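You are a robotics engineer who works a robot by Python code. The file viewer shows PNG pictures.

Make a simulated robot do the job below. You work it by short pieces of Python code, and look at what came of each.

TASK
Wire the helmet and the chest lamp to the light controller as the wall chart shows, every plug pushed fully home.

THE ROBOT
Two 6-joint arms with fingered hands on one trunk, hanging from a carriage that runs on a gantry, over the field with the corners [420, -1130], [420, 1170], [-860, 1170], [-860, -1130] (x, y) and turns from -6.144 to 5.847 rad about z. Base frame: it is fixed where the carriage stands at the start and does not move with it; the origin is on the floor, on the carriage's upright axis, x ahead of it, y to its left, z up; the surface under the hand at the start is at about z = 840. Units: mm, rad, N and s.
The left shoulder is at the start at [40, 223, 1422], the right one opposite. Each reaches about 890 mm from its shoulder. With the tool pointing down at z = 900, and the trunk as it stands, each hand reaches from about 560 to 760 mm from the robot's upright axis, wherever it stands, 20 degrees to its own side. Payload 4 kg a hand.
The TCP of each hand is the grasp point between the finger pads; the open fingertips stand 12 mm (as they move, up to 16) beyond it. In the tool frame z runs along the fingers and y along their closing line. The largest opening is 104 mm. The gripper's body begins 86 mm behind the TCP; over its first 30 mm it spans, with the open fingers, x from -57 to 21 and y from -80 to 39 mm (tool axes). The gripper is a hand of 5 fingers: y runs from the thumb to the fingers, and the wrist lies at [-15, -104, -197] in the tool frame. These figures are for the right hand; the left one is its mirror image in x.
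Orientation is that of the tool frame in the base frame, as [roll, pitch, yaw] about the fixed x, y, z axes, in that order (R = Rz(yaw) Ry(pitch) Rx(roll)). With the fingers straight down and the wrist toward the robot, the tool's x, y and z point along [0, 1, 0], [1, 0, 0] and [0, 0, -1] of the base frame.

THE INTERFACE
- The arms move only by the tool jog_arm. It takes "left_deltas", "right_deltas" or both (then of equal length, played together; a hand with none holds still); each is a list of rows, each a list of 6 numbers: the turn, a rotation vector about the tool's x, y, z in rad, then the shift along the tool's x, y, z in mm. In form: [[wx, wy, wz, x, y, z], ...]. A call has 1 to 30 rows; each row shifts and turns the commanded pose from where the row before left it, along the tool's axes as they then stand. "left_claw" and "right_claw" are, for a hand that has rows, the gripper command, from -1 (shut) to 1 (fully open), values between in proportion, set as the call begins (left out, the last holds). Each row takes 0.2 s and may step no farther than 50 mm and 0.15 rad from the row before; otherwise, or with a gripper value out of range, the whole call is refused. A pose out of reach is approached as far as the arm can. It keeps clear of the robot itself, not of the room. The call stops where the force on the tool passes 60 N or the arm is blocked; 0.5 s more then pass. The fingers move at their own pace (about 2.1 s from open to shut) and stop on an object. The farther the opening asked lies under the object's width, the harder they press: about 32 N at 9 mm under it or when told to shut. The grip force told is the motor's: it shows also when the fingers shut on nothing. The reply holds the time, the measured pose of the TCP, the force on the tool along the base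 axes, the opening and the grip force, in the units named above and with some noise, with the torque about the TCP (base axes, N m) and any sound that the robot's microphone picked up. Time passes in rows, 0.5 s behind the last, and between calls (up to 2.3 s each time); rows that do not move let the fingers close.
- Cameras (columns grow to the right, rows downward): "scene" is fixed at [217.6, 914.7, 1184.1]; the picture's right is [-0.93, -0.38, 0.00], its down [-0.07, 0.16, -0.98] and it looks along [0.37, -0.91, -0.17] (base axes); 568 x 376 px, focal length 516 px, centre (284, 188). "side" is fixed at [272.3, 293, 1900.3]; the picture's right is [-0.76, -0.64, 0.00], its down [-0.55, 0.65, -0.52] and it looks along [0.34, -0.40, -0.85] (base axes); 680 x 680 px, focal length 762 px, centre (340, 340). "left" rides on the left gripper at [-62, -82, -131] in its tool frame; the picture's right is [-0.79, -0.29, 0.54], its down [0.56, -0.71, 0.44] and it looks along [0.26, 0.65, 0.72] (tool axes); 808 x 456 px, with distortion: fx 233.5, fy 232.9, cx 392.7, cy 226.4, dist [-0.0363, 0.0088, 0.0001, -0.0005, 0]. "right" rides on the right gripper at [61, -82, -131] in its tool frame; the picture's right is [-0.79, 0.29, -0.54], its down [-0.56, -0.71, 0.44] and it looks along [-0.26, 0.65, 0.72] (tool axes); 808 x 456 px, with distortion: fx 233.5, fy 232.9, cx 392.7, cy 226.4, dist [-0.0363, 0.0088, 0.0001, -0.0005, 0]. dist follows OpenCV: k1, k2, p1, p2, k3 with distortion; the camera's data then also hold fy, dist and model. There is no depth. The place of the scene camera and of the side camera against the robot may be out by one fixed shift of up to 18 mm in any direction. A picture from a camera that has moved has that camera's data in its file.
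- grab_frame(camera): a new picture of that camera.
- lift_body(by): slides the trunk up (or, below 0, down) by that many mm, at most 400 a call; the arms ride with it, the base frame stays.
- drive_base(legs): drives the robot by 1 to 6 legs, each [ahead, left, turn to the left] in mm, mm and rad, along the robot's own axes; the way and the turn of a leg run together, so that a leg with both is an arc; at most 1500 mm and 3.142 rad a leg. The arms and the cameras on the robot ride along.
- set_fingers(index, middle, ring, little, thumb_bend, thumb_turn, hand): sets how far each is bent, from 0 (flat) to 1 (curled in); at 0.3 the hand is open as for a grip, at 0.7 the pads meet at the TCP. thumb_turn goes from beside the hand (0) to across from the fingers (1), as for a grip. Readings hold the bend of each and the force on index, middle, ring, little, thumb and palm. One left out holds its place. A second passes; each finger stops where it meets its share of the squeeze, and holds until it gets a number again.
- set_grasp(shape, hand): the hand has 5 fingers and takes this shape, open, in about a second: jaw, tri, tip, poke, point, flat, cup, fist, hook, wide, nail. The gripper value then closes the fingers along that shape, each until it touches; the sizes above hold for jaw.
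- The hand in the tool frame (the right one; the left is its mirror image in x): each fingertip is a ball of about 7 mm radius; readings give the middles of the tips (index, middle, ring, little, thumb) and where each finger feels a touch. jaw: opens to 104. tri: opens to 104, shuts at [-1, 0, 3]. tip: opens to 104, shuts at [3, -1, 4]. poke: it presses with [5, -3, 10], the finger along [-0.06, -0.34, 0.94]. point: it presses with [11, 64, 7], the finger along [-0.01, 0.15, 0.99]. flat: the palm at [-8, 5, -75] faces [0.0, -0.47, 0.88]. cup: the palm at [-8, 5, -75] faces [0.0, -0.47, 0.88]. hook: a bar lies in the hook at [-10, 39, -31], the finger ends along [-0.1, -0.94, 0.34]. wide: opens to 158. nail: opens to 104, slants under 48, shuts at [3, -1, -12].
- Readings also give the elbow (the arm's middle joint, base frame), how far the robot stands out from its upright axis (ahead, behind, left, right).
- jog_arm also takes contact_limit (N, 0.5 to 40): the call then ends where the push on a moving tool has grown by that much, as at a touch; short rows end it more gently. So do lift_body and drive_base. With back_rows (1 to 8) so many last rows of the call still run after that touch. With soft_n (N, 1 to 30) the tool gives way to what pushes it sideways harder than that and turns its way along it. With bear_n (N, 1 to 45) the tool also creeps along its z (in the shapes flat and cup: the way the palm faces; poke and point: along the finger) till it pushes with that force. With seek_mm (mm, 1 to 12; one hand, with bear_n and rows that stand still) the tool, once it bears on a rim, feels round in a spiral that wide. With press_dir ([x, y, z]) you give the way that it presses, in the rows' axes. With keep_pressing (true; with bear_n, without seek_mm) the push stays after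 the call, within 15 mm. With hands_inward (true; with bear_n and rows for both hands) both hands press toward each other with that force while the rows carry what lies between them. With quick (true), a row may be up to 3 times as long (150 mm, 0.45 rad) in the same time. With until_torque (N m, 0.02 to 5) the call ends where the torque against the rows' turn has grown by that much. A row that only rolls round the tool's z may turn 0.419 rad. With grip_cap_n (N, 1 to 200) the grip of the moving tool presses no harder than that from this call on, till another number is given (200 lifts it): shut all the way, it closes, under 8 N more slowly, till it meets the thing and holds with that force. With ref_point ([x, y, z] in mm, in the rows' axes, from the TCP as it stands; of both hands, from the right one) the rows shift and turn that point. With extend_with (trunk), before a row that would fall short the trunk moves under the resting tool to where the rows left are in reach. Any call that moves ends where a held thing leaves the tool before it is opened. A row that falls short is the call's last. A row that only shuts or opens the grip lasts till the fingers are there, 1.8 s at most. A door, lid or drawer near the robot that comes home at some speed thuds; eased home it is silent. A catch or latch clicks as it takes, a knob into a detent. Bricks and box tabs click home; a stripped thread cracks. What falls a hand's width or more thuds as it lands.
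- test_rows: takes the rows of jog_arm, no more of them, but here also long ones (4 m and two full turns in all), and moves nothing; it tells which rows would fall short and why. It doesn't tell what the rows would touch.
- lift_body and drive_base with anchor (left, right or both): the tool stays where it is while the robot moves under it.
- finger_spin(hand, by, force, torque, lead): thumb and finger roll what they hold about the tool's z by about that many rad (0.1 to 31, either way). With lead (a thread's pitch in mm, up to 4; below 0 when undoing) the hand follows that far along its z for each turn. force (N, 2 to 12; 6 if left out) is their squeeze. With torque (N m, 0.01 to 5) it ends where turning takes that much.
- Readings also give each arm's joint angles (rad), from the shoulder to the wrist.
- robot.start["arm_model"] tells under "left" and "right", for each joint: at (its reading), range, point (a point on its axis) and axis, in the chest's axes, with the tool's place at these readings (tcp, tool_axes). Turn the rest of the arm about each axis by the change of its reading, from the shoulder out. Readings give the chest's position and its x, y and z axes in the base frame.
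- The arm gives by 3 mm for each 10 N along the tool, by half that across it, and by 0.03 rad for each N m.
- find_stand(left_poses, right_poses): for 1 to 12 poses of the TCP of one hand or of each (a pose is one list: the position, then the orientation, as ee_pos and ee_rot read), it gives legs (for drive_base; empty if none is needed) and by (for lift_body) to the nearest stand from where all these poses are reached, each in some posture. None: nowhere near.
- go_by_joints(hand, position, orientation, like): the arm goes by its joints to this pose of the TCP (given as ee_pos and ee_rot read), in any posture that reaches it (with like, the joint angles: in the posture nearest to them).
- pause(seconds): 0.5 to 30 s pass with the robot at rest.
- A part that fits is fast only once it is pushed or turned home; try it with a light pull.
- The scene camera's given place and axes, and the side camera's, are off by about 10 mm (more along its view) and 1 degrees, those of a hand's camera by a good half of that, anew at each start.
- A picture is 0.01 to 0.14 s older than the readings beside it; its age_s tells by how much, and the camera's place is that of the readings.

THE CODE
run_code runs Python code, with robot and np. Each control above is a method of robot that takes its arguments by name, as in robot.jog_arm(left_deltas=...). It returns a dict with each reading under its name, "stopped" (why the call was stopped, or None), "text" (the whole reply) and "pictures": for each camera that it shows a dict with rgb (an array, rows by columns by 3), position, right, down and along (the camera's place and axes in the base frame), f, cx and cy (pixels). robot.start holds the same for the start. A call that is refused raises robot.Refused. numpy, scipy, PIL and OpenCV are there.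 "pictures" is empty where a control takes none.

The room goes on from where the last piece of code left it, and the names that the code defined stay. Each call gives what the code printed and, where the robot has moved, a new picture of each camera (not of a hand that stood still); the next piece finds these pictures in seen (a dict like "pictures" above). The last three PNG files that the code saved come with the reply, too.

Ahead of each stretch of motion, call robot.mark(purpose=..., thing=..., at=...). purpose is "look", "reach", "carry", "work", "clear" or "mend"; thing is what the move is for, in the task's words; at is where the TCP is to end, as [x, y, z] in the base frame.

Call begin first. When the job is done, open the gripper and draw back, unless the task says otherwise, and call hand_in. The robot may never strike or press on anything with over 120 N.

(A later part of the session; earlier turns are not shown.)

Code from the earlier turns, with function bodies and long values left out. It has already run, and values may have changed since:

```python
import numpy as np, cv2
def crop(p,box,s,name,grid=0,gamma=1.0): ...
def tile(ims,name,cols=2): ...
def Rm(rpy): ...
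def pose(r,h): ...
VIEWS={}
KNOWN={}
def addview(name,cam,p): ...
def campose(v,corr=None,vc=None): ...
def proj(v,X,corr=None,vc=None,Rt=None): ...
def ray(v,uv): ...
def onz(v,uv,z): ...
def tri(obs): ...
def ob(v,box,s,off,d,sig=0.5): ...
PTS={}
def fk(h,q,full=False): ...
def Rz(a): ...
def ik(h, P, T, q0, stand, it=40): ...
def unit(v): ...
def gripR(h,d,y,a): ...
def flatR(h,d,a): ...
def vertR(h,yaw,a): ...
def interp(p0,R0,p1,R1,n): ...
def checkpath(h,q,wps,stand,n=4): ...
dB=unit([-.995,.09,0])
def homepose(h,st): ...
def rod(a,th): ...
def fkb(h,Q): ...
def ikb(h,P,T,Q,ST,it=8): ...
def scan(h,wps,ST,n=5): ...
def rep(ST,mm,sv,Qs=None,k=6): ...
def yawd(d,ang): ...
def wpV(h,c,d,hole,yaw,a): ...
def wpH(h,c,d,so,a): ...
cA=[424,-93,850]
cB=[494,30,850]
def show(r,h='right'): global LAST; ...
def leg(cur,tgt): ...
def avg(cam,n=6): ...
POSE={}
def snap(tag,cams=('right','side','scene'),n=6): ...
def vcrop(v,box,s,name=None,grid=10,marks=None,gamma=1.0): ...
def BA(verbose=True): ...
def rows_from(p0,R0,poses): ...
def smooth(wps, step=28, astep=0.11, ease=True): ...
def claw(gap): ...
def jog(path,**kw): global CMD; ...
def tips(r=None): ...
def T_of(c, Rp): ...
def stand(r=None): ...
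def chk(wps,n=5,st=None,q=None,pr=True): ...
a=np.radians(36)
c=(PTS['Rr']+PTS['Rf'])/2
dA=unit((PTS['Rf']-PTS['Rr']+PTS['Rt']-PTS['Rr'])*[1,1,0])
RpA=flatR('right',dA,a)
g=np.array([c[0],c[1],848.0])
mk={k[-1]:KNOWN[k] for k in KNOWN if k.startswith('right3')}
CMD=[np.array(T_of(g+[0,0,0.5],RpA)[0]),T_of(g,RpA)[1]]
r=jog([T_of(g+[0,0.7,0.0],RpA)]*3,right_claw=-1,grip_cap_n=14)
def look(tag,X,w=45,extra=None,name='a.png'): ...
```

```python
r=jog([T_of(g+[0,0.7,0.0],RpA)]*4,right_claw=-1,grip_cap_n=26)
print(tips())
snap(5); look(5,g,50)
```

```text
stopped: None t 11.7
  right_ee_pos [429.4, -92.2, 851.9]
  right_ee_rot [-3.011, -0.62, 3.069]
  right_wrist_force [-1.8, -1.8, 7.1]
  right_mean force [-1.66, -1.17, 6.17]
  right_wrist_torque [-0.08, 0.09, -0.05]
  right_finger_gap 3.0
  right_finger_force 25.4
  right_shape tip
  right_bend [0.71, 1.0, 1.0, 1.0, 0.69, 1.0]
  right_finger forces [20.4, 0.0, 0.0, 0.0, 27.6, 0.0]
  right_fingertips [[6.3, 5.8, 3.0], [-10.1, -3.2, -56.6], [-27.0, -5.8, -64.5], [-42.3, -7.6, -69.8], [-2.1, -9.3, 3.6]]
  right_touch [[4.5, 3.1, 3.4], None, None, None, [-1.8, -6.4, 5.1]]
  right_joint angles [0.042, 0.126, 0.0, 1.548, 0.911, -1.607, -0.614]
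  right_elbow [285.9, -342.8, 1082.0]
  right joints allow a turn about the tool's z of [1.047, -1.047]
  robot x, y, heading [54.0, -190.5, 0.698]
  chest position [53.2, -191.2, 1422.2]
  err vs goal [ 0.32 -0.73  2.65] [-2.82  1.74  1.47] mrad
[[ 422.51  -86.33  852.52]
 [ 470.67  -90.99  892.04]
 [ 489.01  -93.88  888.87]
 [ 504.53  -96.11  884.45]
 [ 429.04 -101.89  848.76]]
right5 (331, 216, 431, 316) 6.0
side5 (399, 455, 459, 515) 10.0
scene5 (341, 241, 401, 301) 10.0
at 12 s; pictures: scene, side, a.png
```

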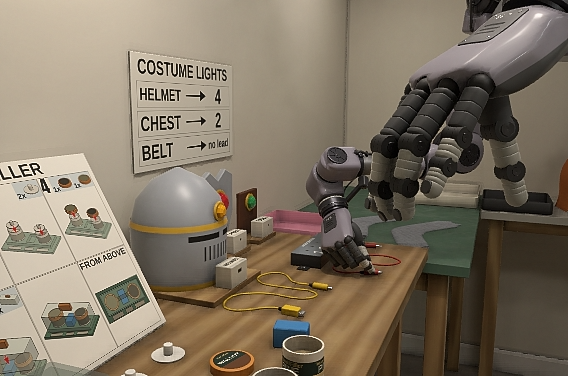

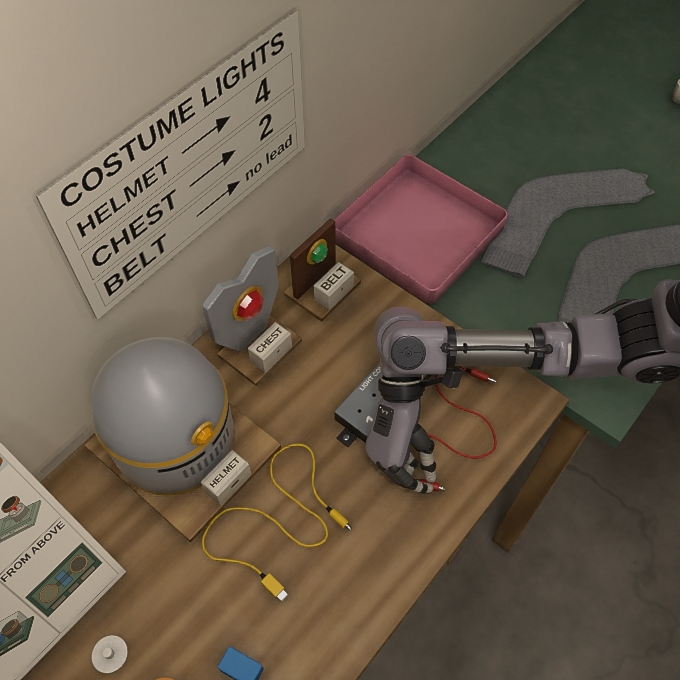

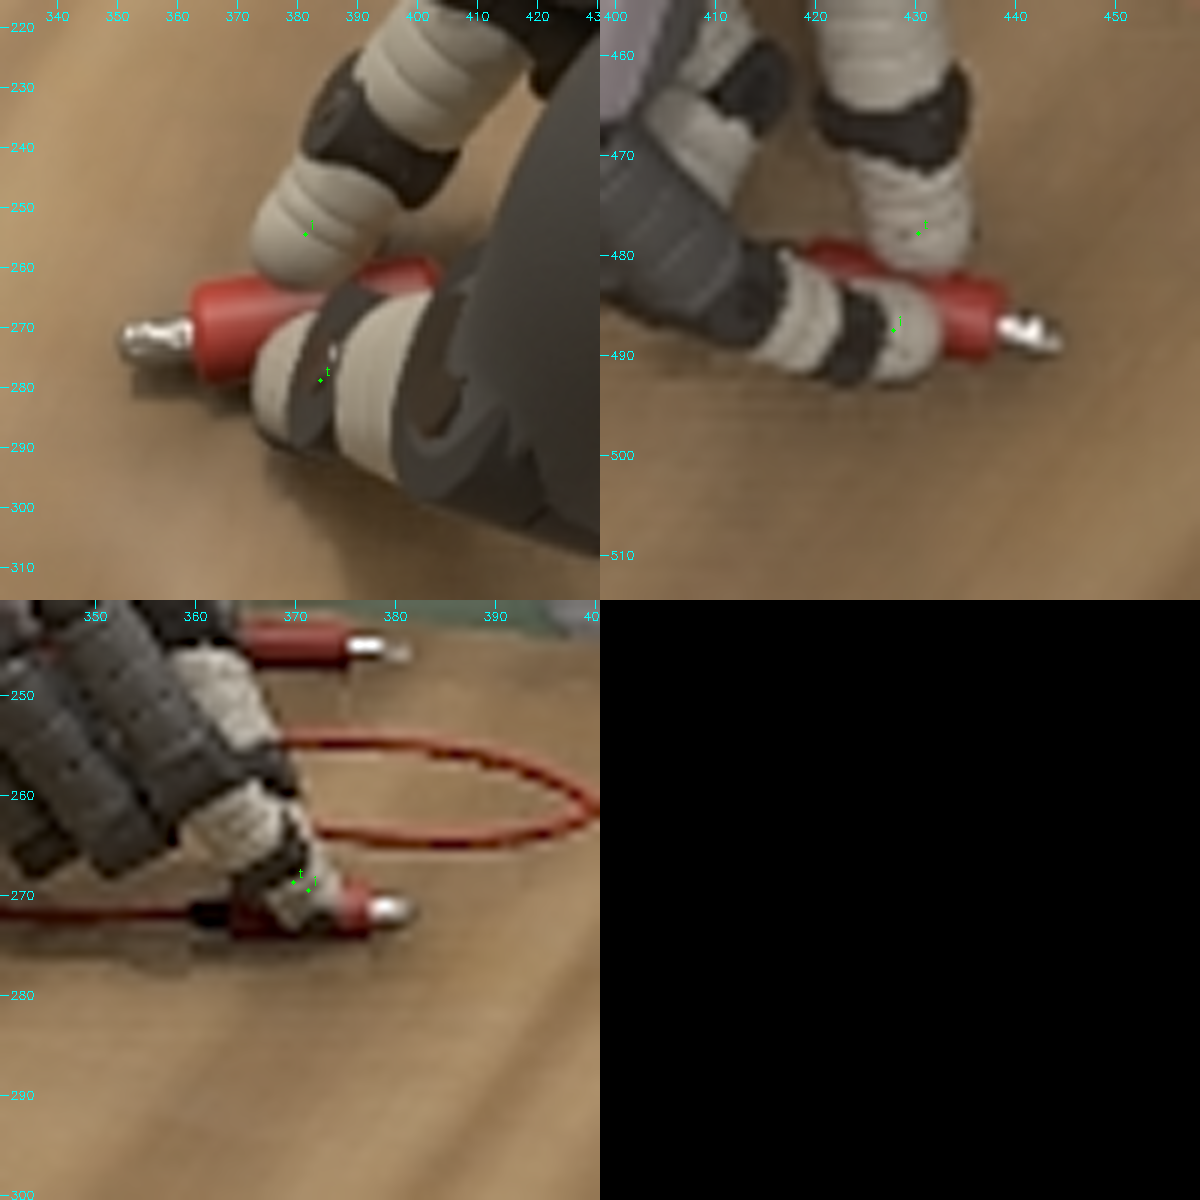

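```python
robot.mark(purpose='carry',thing='barrel plug of the red chest lamp lead',at=[571,-146,900])
r=jog([T_of(g+[0,0.7,z],RpA) for z in (3,8,15,23,31,38,42)])
print(tips())
snap(6); look(6,g+[0,0,42],50)
```

```text
stopped: stopped in row 7 (right hand): the held thing left the tool; the commanded pose is now the measured one t 13.4
  right_ee_pos [430.4, -92.1, 880.5]
  right_ee_rot [-3.013, -0.619, 3.07]
  right_wrist_force [0.9, 0.3, 0.2]
  right_wrist_torque [0.02, 0.01, -0.02]
  right_finger_gap 1.6
  right_finger_force 16.4
  right_shape tip
  right_bend [0.73, 1.0, 1.0, 1.0, 0.72, 1.0]
  right_finger forces [0.0, 0.0, 0.1, 0.1, 0.0, 0.1]
  right_fingertips [[3.9, -3.0, 0.2], [-10.5, -1.4, -59.9], [-26.7, -4.6, -66.3], [-42.9, -7.4, -70.7], [-4.1, 0.9, -1.0]]
  right_joint angles [0.024, 0.138, 0.0, 1.66, 0.927, -1.662, -0.539]
  right_elbow [288.1, -349.2, 1081.7]
  right joints allow a turn about the tool's z of [1.047, -0.873]
  robot x, y, heading [54.0, -190.5, 0.698]
  chest position [53.2, -191.1, 1422.2]
  stopped in row 7 (right hand) the held thing left the tool; the commanded pose is now the measured one
  err vs goal [  1.32  -0.63 -10.75] [-1.27  0.62  1.31] mrad
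[[427.12 -94.87 882.91]
 [473.86 -88.91 922.94]
 [490.77 -92.48 919.04]
 [506.5  -95.83 913.49]
 [434.31 -91.36 878.83]]
right6 (329, 206, 429, 306) 6.0
side6 (402, 444, 462, 504) 10.0
scene6 (342, 221, 402, 281) 10.0
at 13 s; pictures: scene, right, side, a.png
```

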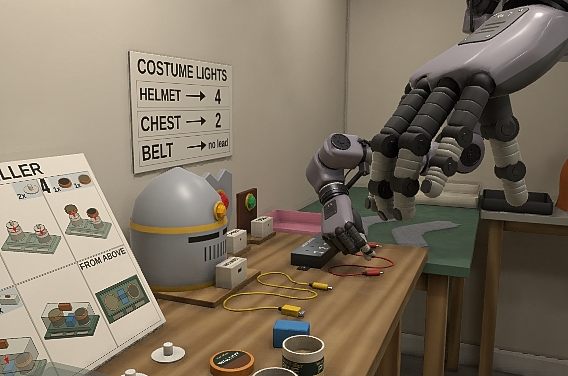

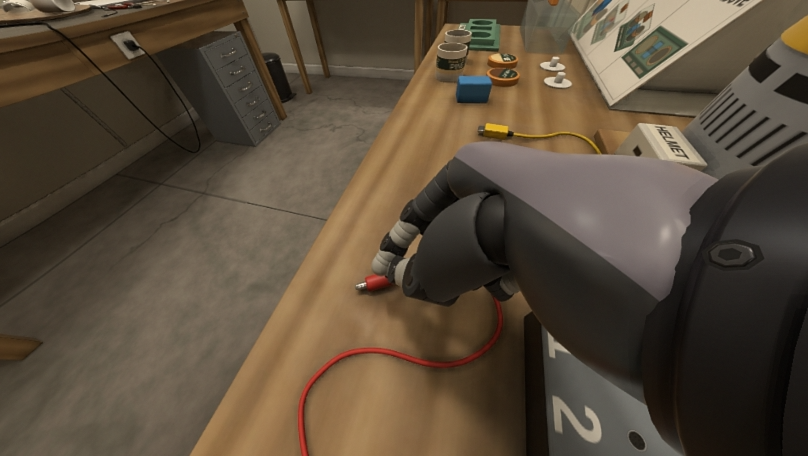

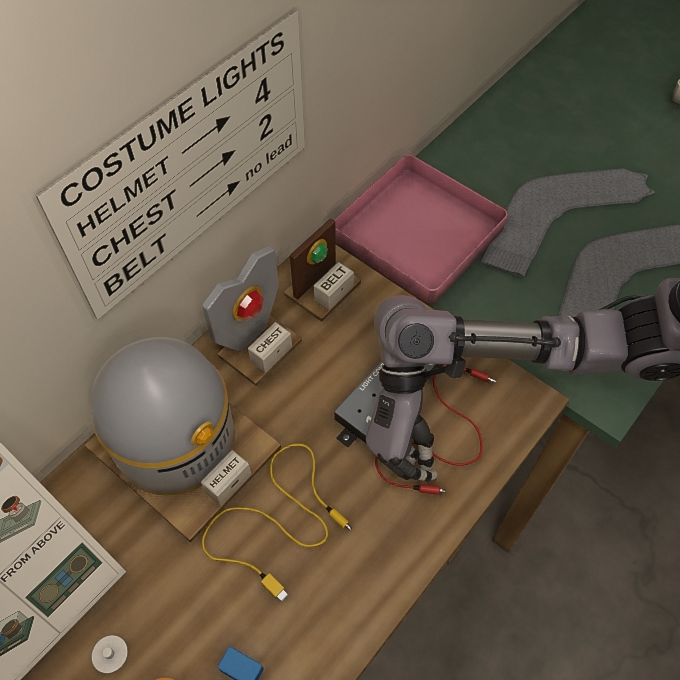

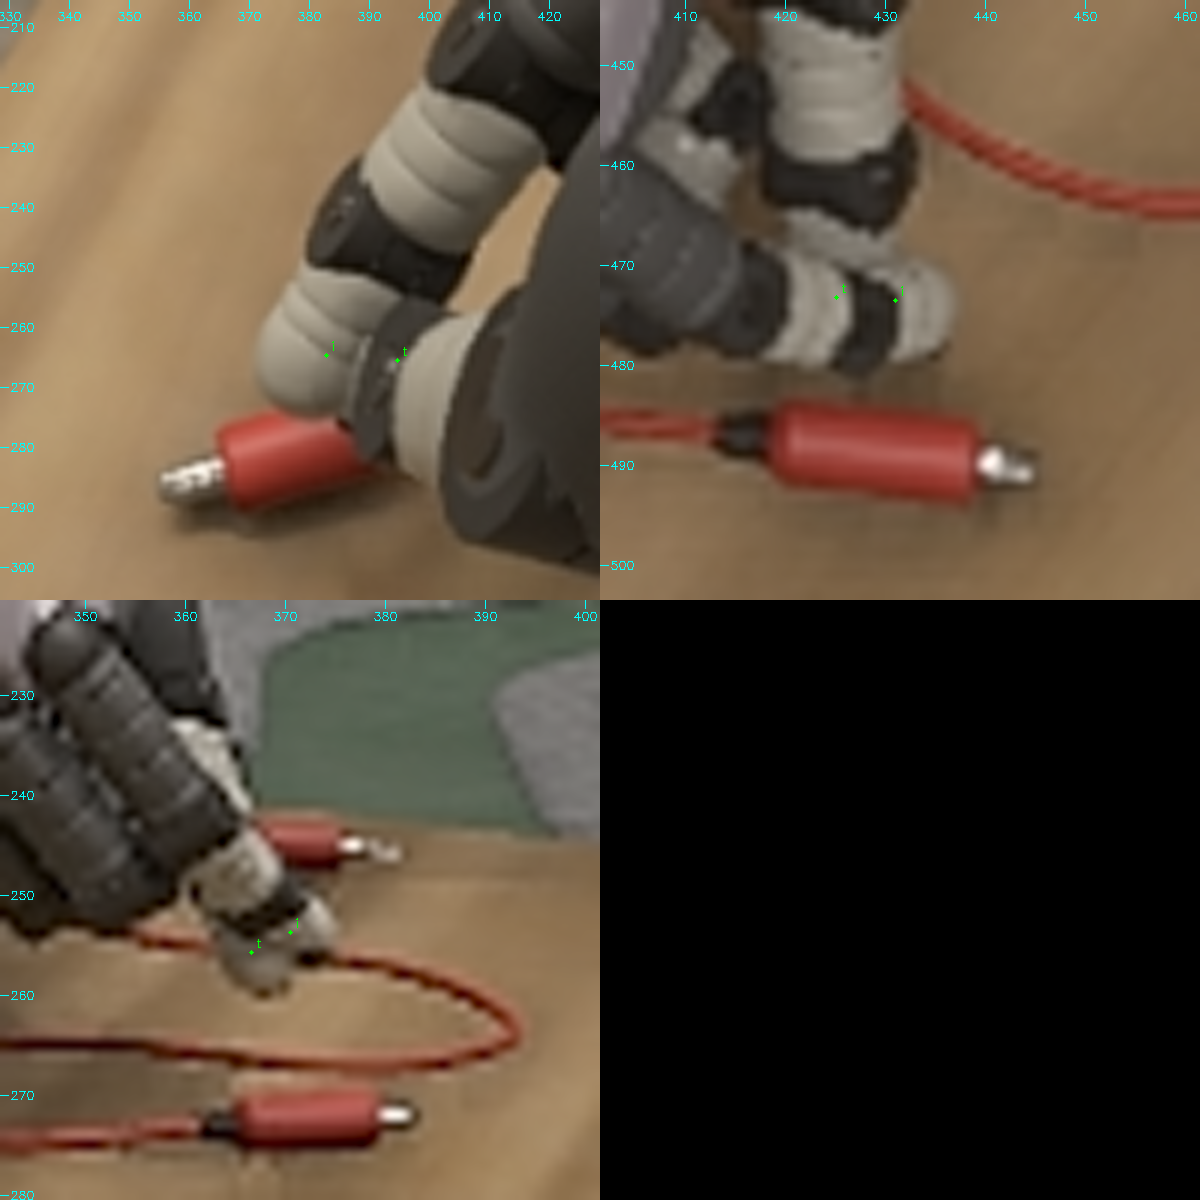

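```python
def px(box,s,off,xy): return np.array([box[0]+(xy[0]-off[0])/s,box[1]+(xy[1]-off[1])/s])
sr=px((402,444),10,(600,0),(772,441)); sf=px((402,444),10,(600,0),(978,465)); st_=px((402,444),10,(600,0),(1040,472))
print(tri([('side6',sf),('right6',px((329,206),6,(0,0),(226,468))),('scene6',px((342,221),10,(0,600),(378,1113)))]))
Ar,Af,At=[onz('side6',u,846) for u in (sr,sf,st_)]; print(Ar,Af,At)
c=(Ar+Af)/2; dA=unit((Af-Ar)*[1,1,0]); print(c,dA)
robot.mark(purpose='mend',thing='barrel plug of the red chest lamp lead',at=[float(c[0]),float(c[1]),845])
r=robot.set_grasp(shape='nail',hand='right'); show(r)
a=np.radians(22); RpA=flatR('right',dA,a)
PC=np.array([3.15,-0.7,-6.])
g=np.array([c[0],c[1],847.0])
r=jog(smooth([CMD,T_of(g+[0,0,32],RpA)],step=10,astep=0.05),right_claw=claw(26),grip_cap_n=10)
r=jog([CMD]*2)
print(tips())
snap(7); look(7,g+[0,0,32],60)
vcrop('scene7',(300,140,410,290),8,'b.png',10,{k[-1]:KNOWN[k] for k in KNOWN if k[:-1]=='right7'},0.7)
```

```text
[408.98 -96.88 845.86]
[433.53 -80.02 846.  ] [408.48 -96.36 846.  ] [ 400.98 -101.3   846.  ]
[421.   -88.19 846.  ] [-0.84 -0.55  0.  ]
stopped: None t 14.3
  right_ee_pos [430.4, -92.2, 880.5]
  right_ee_rot [-3.013, -0.619, 3.07]
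  right_wrist_force [0.1, -0.2, -0.2]
  right_wrist_torque [0.0, 0.01, 0.01]
  right_finger_gap 97.8
  right_finger_force 0.1
  right_shape nail
  right_bend [0.33, 0.94, 0.96, 0.97, 0.33, 0.98]
  right_finger forces [0.0, 0.0, 0.0, 0.0, 0.1, 0.0]
  right_fingertips [[9.9, 52.0, 5.5], [-10.4, -4.1, -48.3], [-26.4, -8.3, -55.5], [-41.9, -10.1, -62.4], [0.1, -53.9, 3.4]]
  right_joint angles [0.023, 0.138, 0.0, 1.66, 0.927, -1.662, -0.538]
  right_elbow [288.1, -349.2, 1081.7]
  robot x, y, heading [54.0, -190.5, 0.698]
  chest position [53.2, -191.1, 1422.2]
stopped: None t 17.1
  right_ee_pos [421.9, -85.8, 871.1]
  right_ee_rot [-3.091, -0.381, -2.816]
  right_wrist_force [0.0, 1.2, -0.1]
  right_wrist_torque [0.04, 0.01, 0.01]
  right_finger_gap 25.9
  right_finger_force 0.1
  right_shape nail
  right_bend [0.71, 0.93, 0.95, 0.96, 0.5, 1.0]
  right_finger forces [0.1, 0.1, 0.0, 0.0, 0.0, 0.0]
  right_fingertips [[8.4, 19.0, -12.0], [-9.6, -4.2, -46.8], [-26.0, -7.5, -54.3], [-41.7, -9.9, -62.2], [1.8, -21.7, -13.1]]
  right_joint angles [0.033, 0.016, 0.0, 1.686, 0.719, -1.768, -0.953]
  right_elbow [263.8, -314.2, 1078.4]
  right joints allow a turn about the tool's z of [0.698, -0.524]
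  robot x, y, heading [54.0, -190.5, 0.698]
  chest position [53.3, -191.0, 1422.2]
  err vs goal [ 0.38  1.81 -1.13] [ 1.57 -1.75  3.63] mrad
stopped: None t 17.5
  right_ee_pos [421.8, -86.0, 871.0]
  right_ee_rot [-3.091, -0.381, -2.816]
  right_wrist_force [0.1, 0.5, -1.2]
  right_mean force [-0.22, -0.34, -0.05]
  right_wrist_torque [0.02, -0.01, 0.0]
  right_finger_gap 25.9
  right_finger_force 0.0
  right_shape nail
  right_bend [0.71, 0.93, 0.95, 0.96, 0.5, 1.0]
  right_finger forces [0.0, 0.0, 0.0, 0.0, 0.0, 0.0]
  right_fingertips [[8.4, 19.0, -12.0], [-9.6, -4.2, -46.8], [-26.0, -7.5, -54.3], [-41.7, -9.9, -62.2], [1.8, -21.7, -13.1]]
  right_joint angles [0.033, 0.016, 0.0, 1.686, 0.719, -1.768, -0.953]
  right_elbow [263.8, -314.2, 1078.4]
  right joints allow a turn about the tool's z of [0.698, -0.524]
  robot x, y, heading [54.0, -190.5, 0.698]
  chest position [53.2, -191.1, 1422.2]
  err vs goal [ 0.28  1.61 -1.23] [ 1.57 -1.75  3.63] mrad
[[ 412.03  -68.63  884.36]
 [ 447.37  -79.3   911.02]
 [ 465.42  -76.28  912.03]
 [ 482.69  -72.56  913.62]
 [ 431.93 -104.75  884.83]]
right7 (329, 201, 449, 321) 5.0
side7 (401, 451, 461, 511) 10.0
scene7 (343, 227, 403, 287) 10.0
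at 18 s; pictures: scene, right, side, a.png, b.png
```

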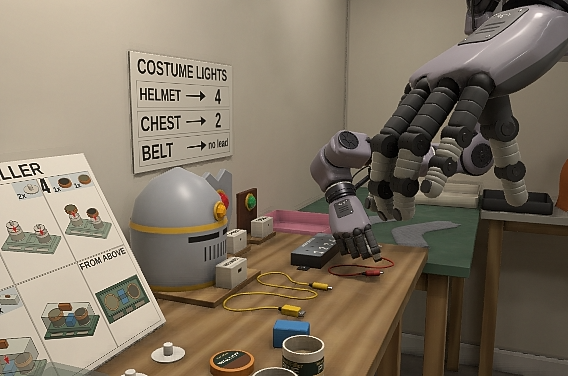

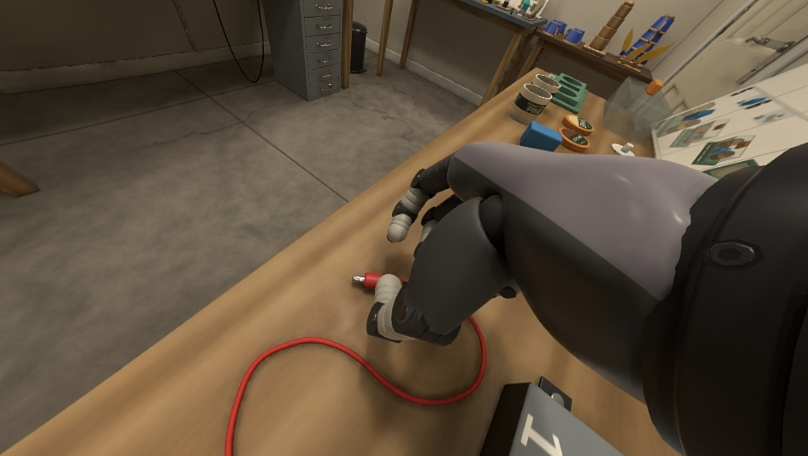

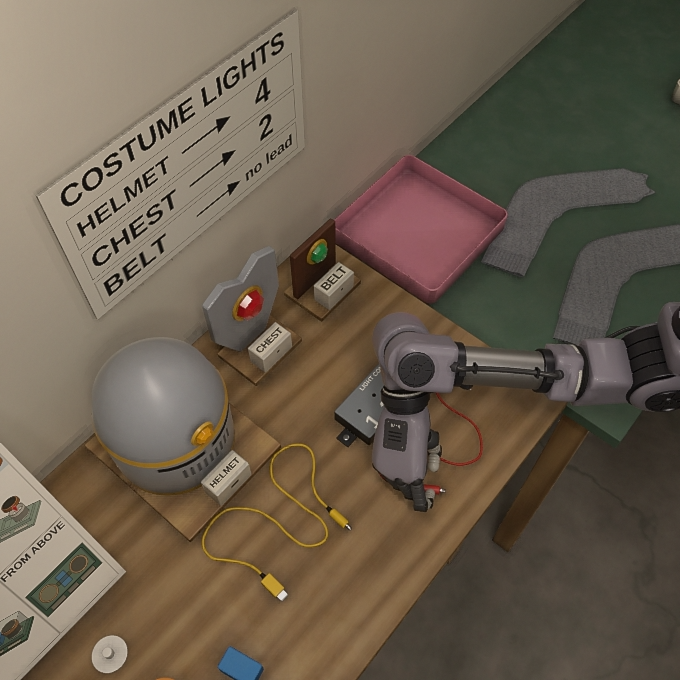

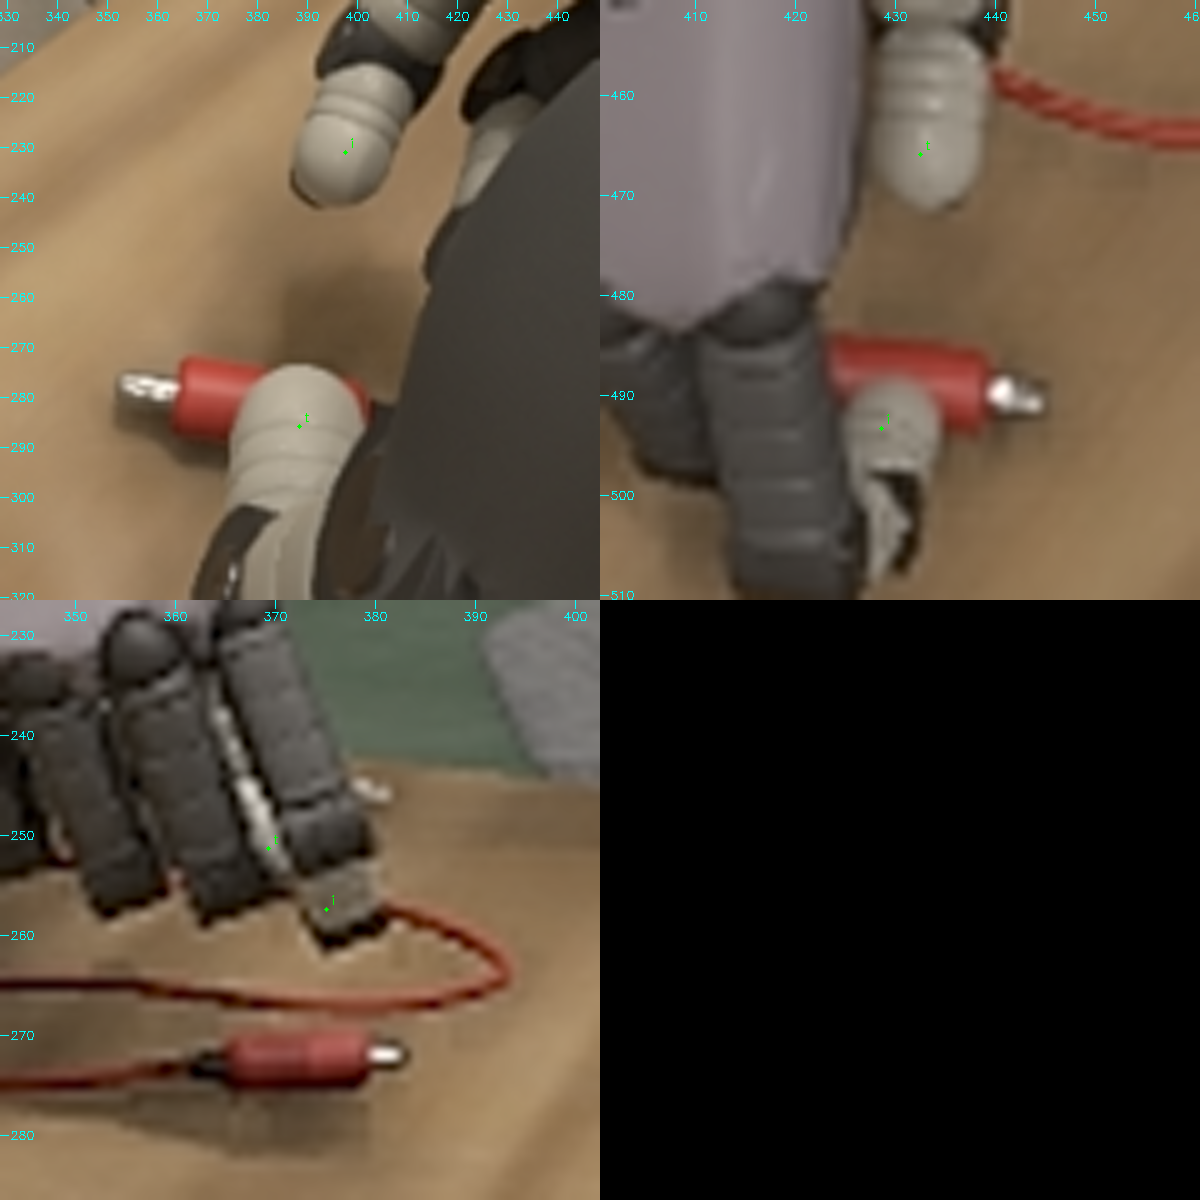

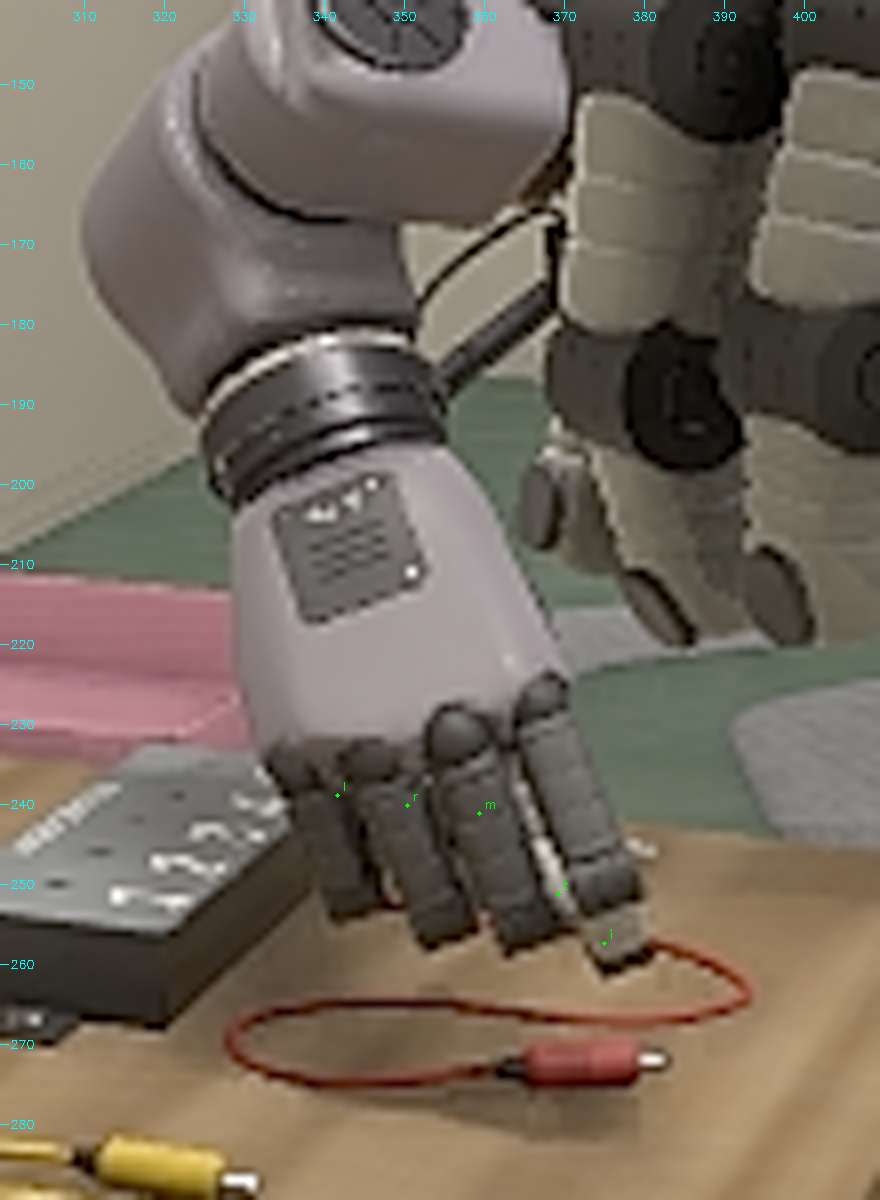

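```python
r=robot.set_fingers(index=0.6,thumb_bend=0.6,thumb_turn=0.89,middle=1.0,ring=1.0,little=1.0,hand='right'); show(r)
print(tips())
snap(8); look(8,tips()[[0,4]].mean(0),60)
```

```text
stopped: None t 18.8
  right_ee_pos [421.9, -86.2, 871.0]
  right_ee_rot [-3.091, -0.381, -2.817]
  right_wrist_force [0.1, -0.3, -0.3]
  right_mean force [0.14, 0.17, -0.06]
  right_wrist_torque [-0.02, -0.01, 0.0]
  right_finger_gap 8.4
  right_finger_force 0.0
  right_shape fingers
  right_bend [0.73, 0.99, 1.0, 1.0, 0.59, 0.9]
  right_finger forces [0.1, 0.0, 0.1, 0.1, 0.1, 0.0]
  right_fingertips [[7.8, 10.5, -9.3], [-10.4, -7.2, -56.4], [-26.4, -9.6, -62.1], [-42.5, -11.5, -67.2], [15.1, -11.8, -6.5]]
  right_joint angles [0.033, 0.016, 0.0, 1.686, 0.719, -1.768, -0.953]
  right_elbow [263.8, -314.2, 1078.4]
  robot x, y, heading [54.0, -190.5, 0.698]
  chest position [53.2, -191.1, 1422.2]
[[ 414.63  -77.09  882.03]
 [ 452.41  -80.51  919.76]
 [ 469.21  -77.08  919.21]
 [ 485.73  -73.25  918.04]
 [ 414.77 -100.69  883.2 ]]
right8 (322, 193, 442, 313) 5.0
side8 (406, 452, 466, 512) 10.0
scene8 (346, 225, 406, 285) 10.0
at 19 s; pictures: scene, right, side, a.png
```

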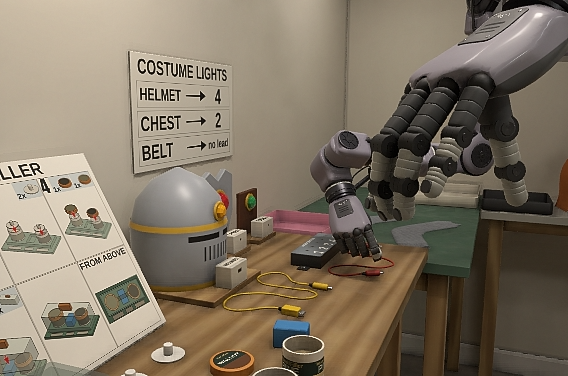

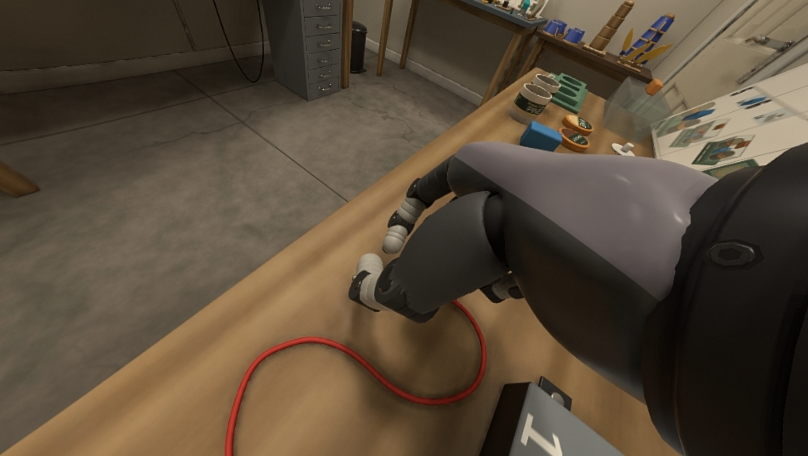

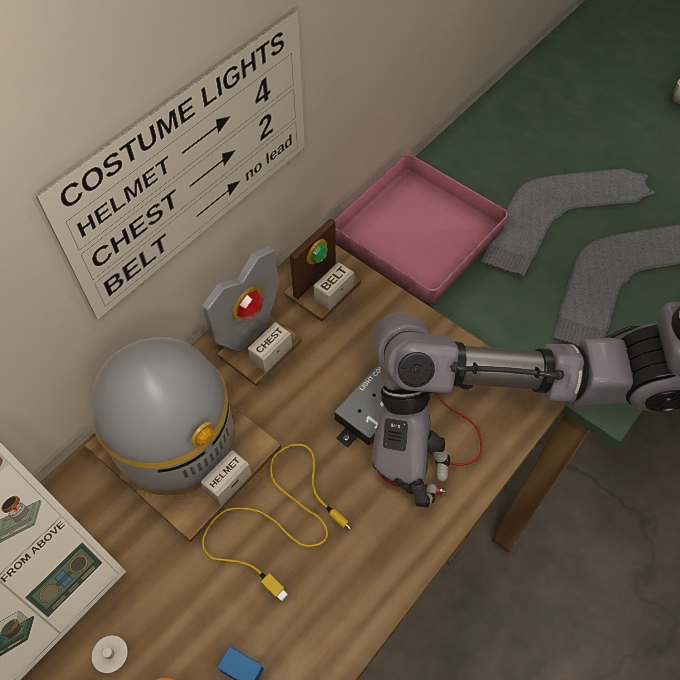

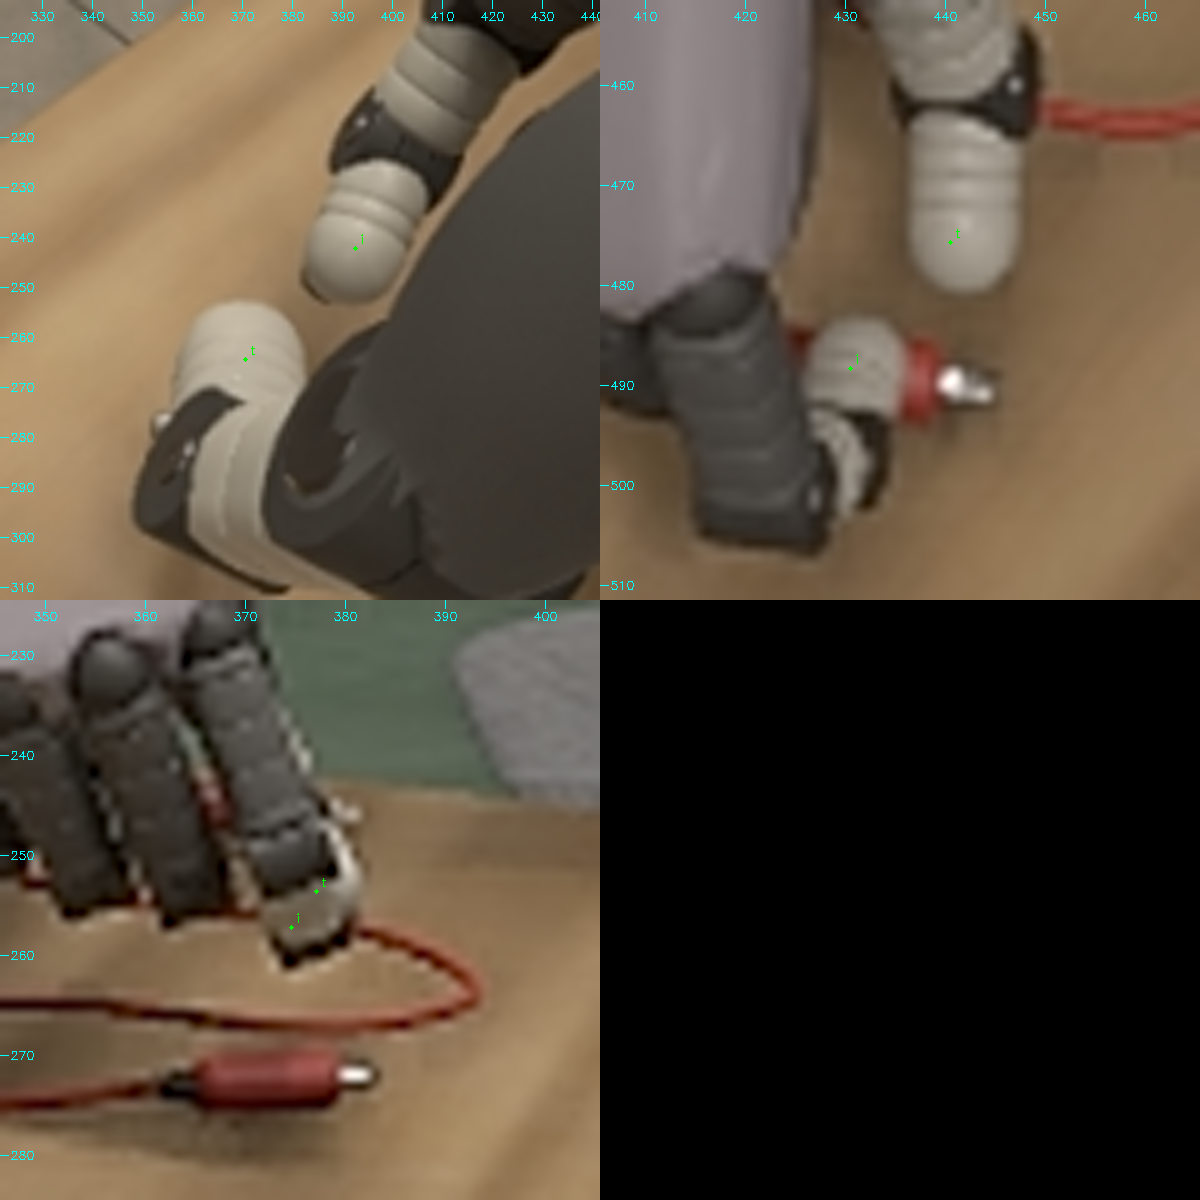

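```python
r=robot.pause(seconds=0.5); show(r)
```

```text
stopped: None t 19.3
  right_ee_pos [421.9, -86.1, 871.0]
  right_ee_rot [-3.091, -0.381, -2.817]
  right_wrist_force [0.4, -0.2, -0.5]
  right_mean force [0.36, -0.15, -0.21]
  right_wrist_torque [0.02, 0.02, -0.02]
  right_finger_gap 6.8
  right_finger_force 0.0
  right_shape fingers
  right_bend [0.74, 1.0, 1.0, 1.0, 0.6, 0.9]
  right_finger forces [0.1, 0.0, 0.0, 0.1, 0.1, 0.0]
  right_fingertips [[5.7, 5.8, -9.1], [-10.4, -7.1, -57.0], [-26.4, -9.6, -62.1], [-42.5, -11.5, -67.2], [14.8, -13.6, -3.2]]
  right_joint angles [0.033, 0.016, 0.0, 1.686, 0.719, -1.768, -0.953]
  right_elbow [263.8, -314.2, 1078.4]
  robot x, y, heading [54.0, -190.5, 0.698]
  chest position [53.2, -191.1, 1422.2]
at 19 s; pictures: scene, side
```

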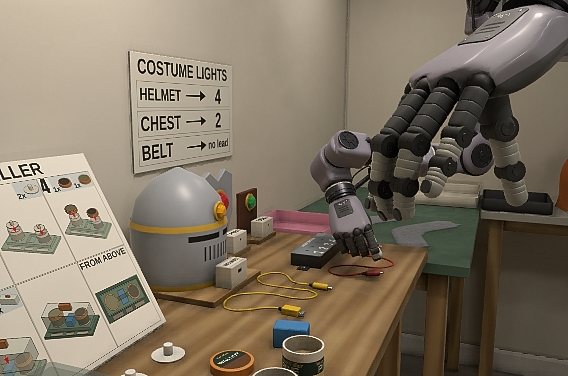

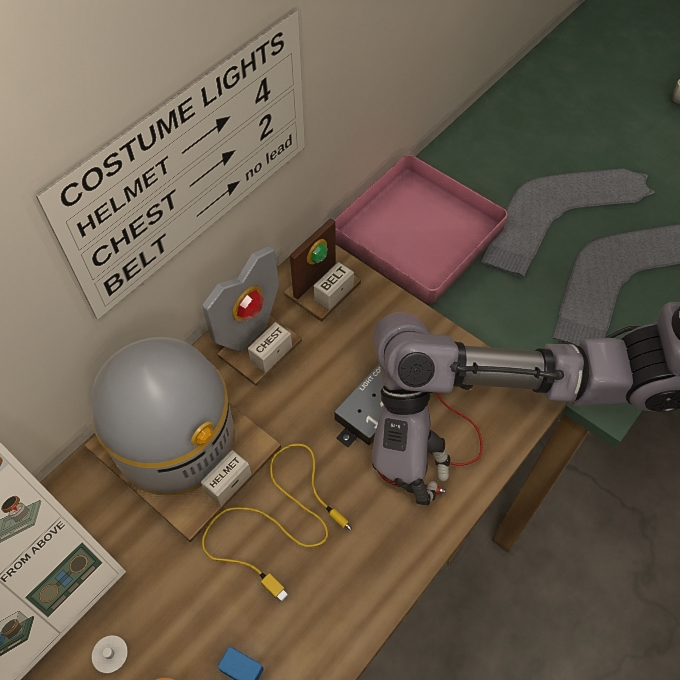

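```python
def ontool(v,tag,uv,axis,val):
    p,R=POSE[tag]; t,d=ray(v,uv); t=R.T@(t-p); d=R.T@d; return t+d*(val-t[axis])/d[axis]
p,R=POSE[7]
for nm,xy in dict(mid=(508,957),ring=(424,950),little=(335,921),idx=(607,978),mid2=(565,935),ring2=(478,930)).items():
    print(nm,[(ontool('scene7',7,px((300,140),8,(0,0),xy),1,y).round(1).tolist(),round((p+R@ontool('scene7',7,px((300,140),8,(0,0),xy),1,y))[2],1)) for y in (10,20,30)])
mk={}
for nm,t in dict(m=(-10,20,-22),r=(-27,18,-28),l=(-44,14,-40),i=(8,19,-12),cam=(61,-82,-131)).items(): mk[nm]=p+R@np.array(t,float)
tile([vcrop('side7',(370,420,470,520),6,None,10,mk,0.6),vcrop('right7',(370,170,530,330),3.75,None,10,mk,0.5)],'a.png')
p,R=POSE[1]; mk={}
for nm,t in dict(m=(-10,20,-22),r=(-27,18,-28),l=(-44,14,-40),i=(11,58,3),cam=(61,-82,-131)).items(): mk[nm]=p+R@np.array(t,float)
tile([vcrop('scene1',(210,70,290,150),7.5,None,10,mk,0.6),vcrop('side1',(290,220,390,320),6,None,10,mk,0.5),vcrop('scene1',(260,20,340,100),7.5,None,10,mk,0.5),vcrop('side0',(470,180,550,260),7.5,None,10,{'cam':campose('right0')[1]},0.5)],'b.png')
```

```text
mid [([-15.4, 10.0, -13.7], np.float64(877.5)), ([-15.2, 20.0, -17.5], np.float64(880.6)), ([-14.9, 30.0, -21.2], np.float64(883.7))]
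ring [([-34.4, 10.0, -22.8], np.float64(878.9)), ([-34.0, 20.0, -26.5], np.float64(882.0)), ([-33.6, 30.0, -30.1], np.float64(885.1))]
little [([-52.6, 10.0, -37.8], np.float64(886.0)), ([-52.0, 20.0, -41.3], np.float64(889.0)), ([-51.4, 30.0, -44.8], np.float64(892.0))]
idx [([5.9, 10.0, 0.2], np.float64(872.6)), ([5.9, 20.0, -3.7], np.float64(875.7)), ([5.9, 30.0, -7.6], np.float64(878.9))]
mid2 [([-0.1, 10.0, -14.2], np.float64(883.6)), ([-0.1, 20.0, -18.0], np.float64(886.7)), ([0.0, 30.0, -21.7], np.float64(889.7))]
ring2 [([-20.0, 10.0, -23.0], np.float64(884.5)), ([-19.7, 20.0, -26.7], np.float64(887.5)), ([-19.4, 30.0, -30.4], np.float64(890.5))]
at 19 s; pictures: a.png, b.png
```

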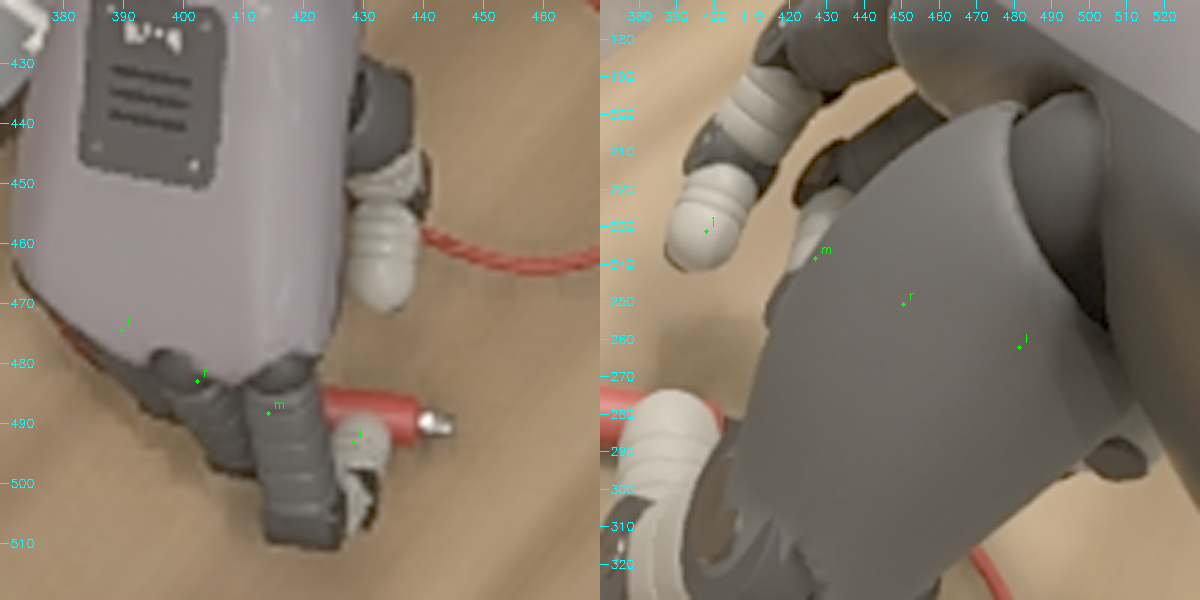

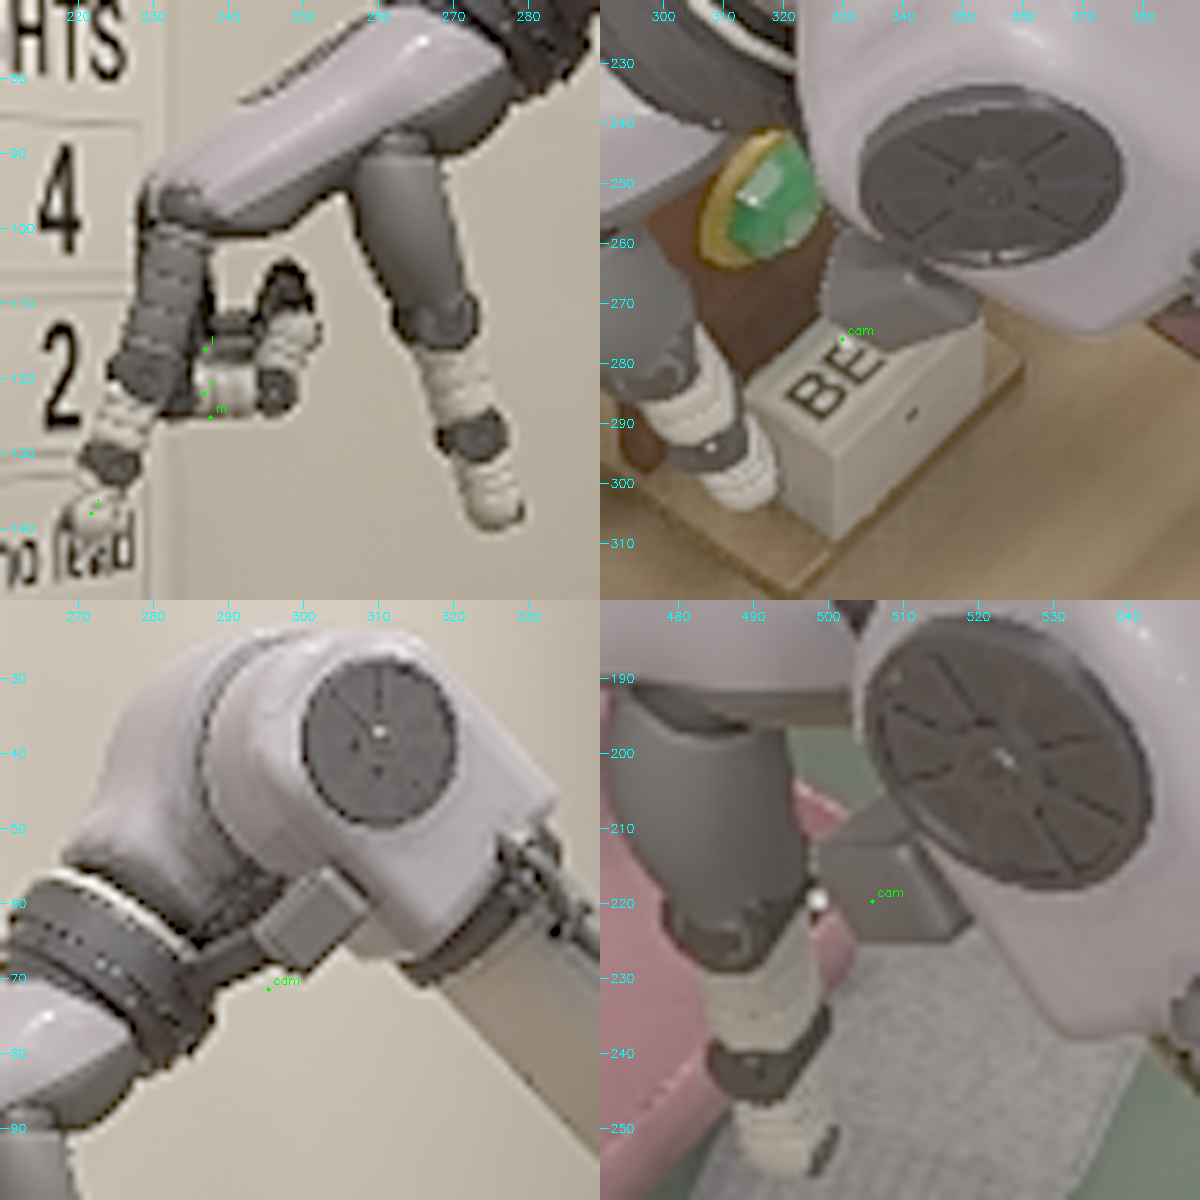

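```python
a=np.radians(28); RpA=flatR('right',dA,a)
PC=np.array([4.2,-1.2,-12.4])
g=Ar+dA*11.5; g[2]=848.0
robot.mark(purpose='mend',thing='barrel plug of the red chest lamp lead',at=T_of(g,RpA)[0].round().tolist())
r=jog(smooth([CMD,T_of(g+[0,0,22],RpA)],step=4,astep=0.02),right_claw=claw(23),grip_cap_n=8)
print(tips())
```

```text
stopped: None t 21.3
  right_ee_pos [421.2, -86.3, 857.8]
  right_ee_rot [-3.057, -0.481, -2.828]
  right_wrist_force [0.4, 0.6, 0.3]
  right_wrist_torque [0.01, 0.0, 0.01]
  right_finger_gap 23.8
  right_finger_force 0.1
  right_shape nail
  right_bend [0.72, 0.93, 0.95, 0.96, 0.5, 1.0]
  right_finger forces [0.0, 0.1, 0.0, 0.1, 0.1, 0.0]
  right_fingertips [[7.3, 18.0, -11.4], [-9.9, -3.4, -46.7], [-26.3, -6.4, -55.0], [-42.2, -10.0, -60.7], [0.1, -20.1, -12.7]]
  right_joint angles [0.099, 0.019, 0.0, 1.541, 0.735, -1.787, -0.937]
  right_elbow [281.2, -299.8, 1084.9]
  right joints allow a turn about the tool's z of [0.873, -0.524]
  robot x, y, heading [54.0, -190.5, 0.698]
  chest position [53.3, -191.1, 1422.2]
  err vs goal [-0.65  0.46  0.78] [-1.54 -3.96  6.02] mrad
[[ 413.54  -68.92  869.9 ]
 [ 449.98  -76.38  894.73]
 [ 468.27  -72.85  894.7 ]
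 [ 485.27  -70.61  892.64]
 [ 433.28 -102.31  870.57]]
at 21 s; pictures: scene, right, side
```

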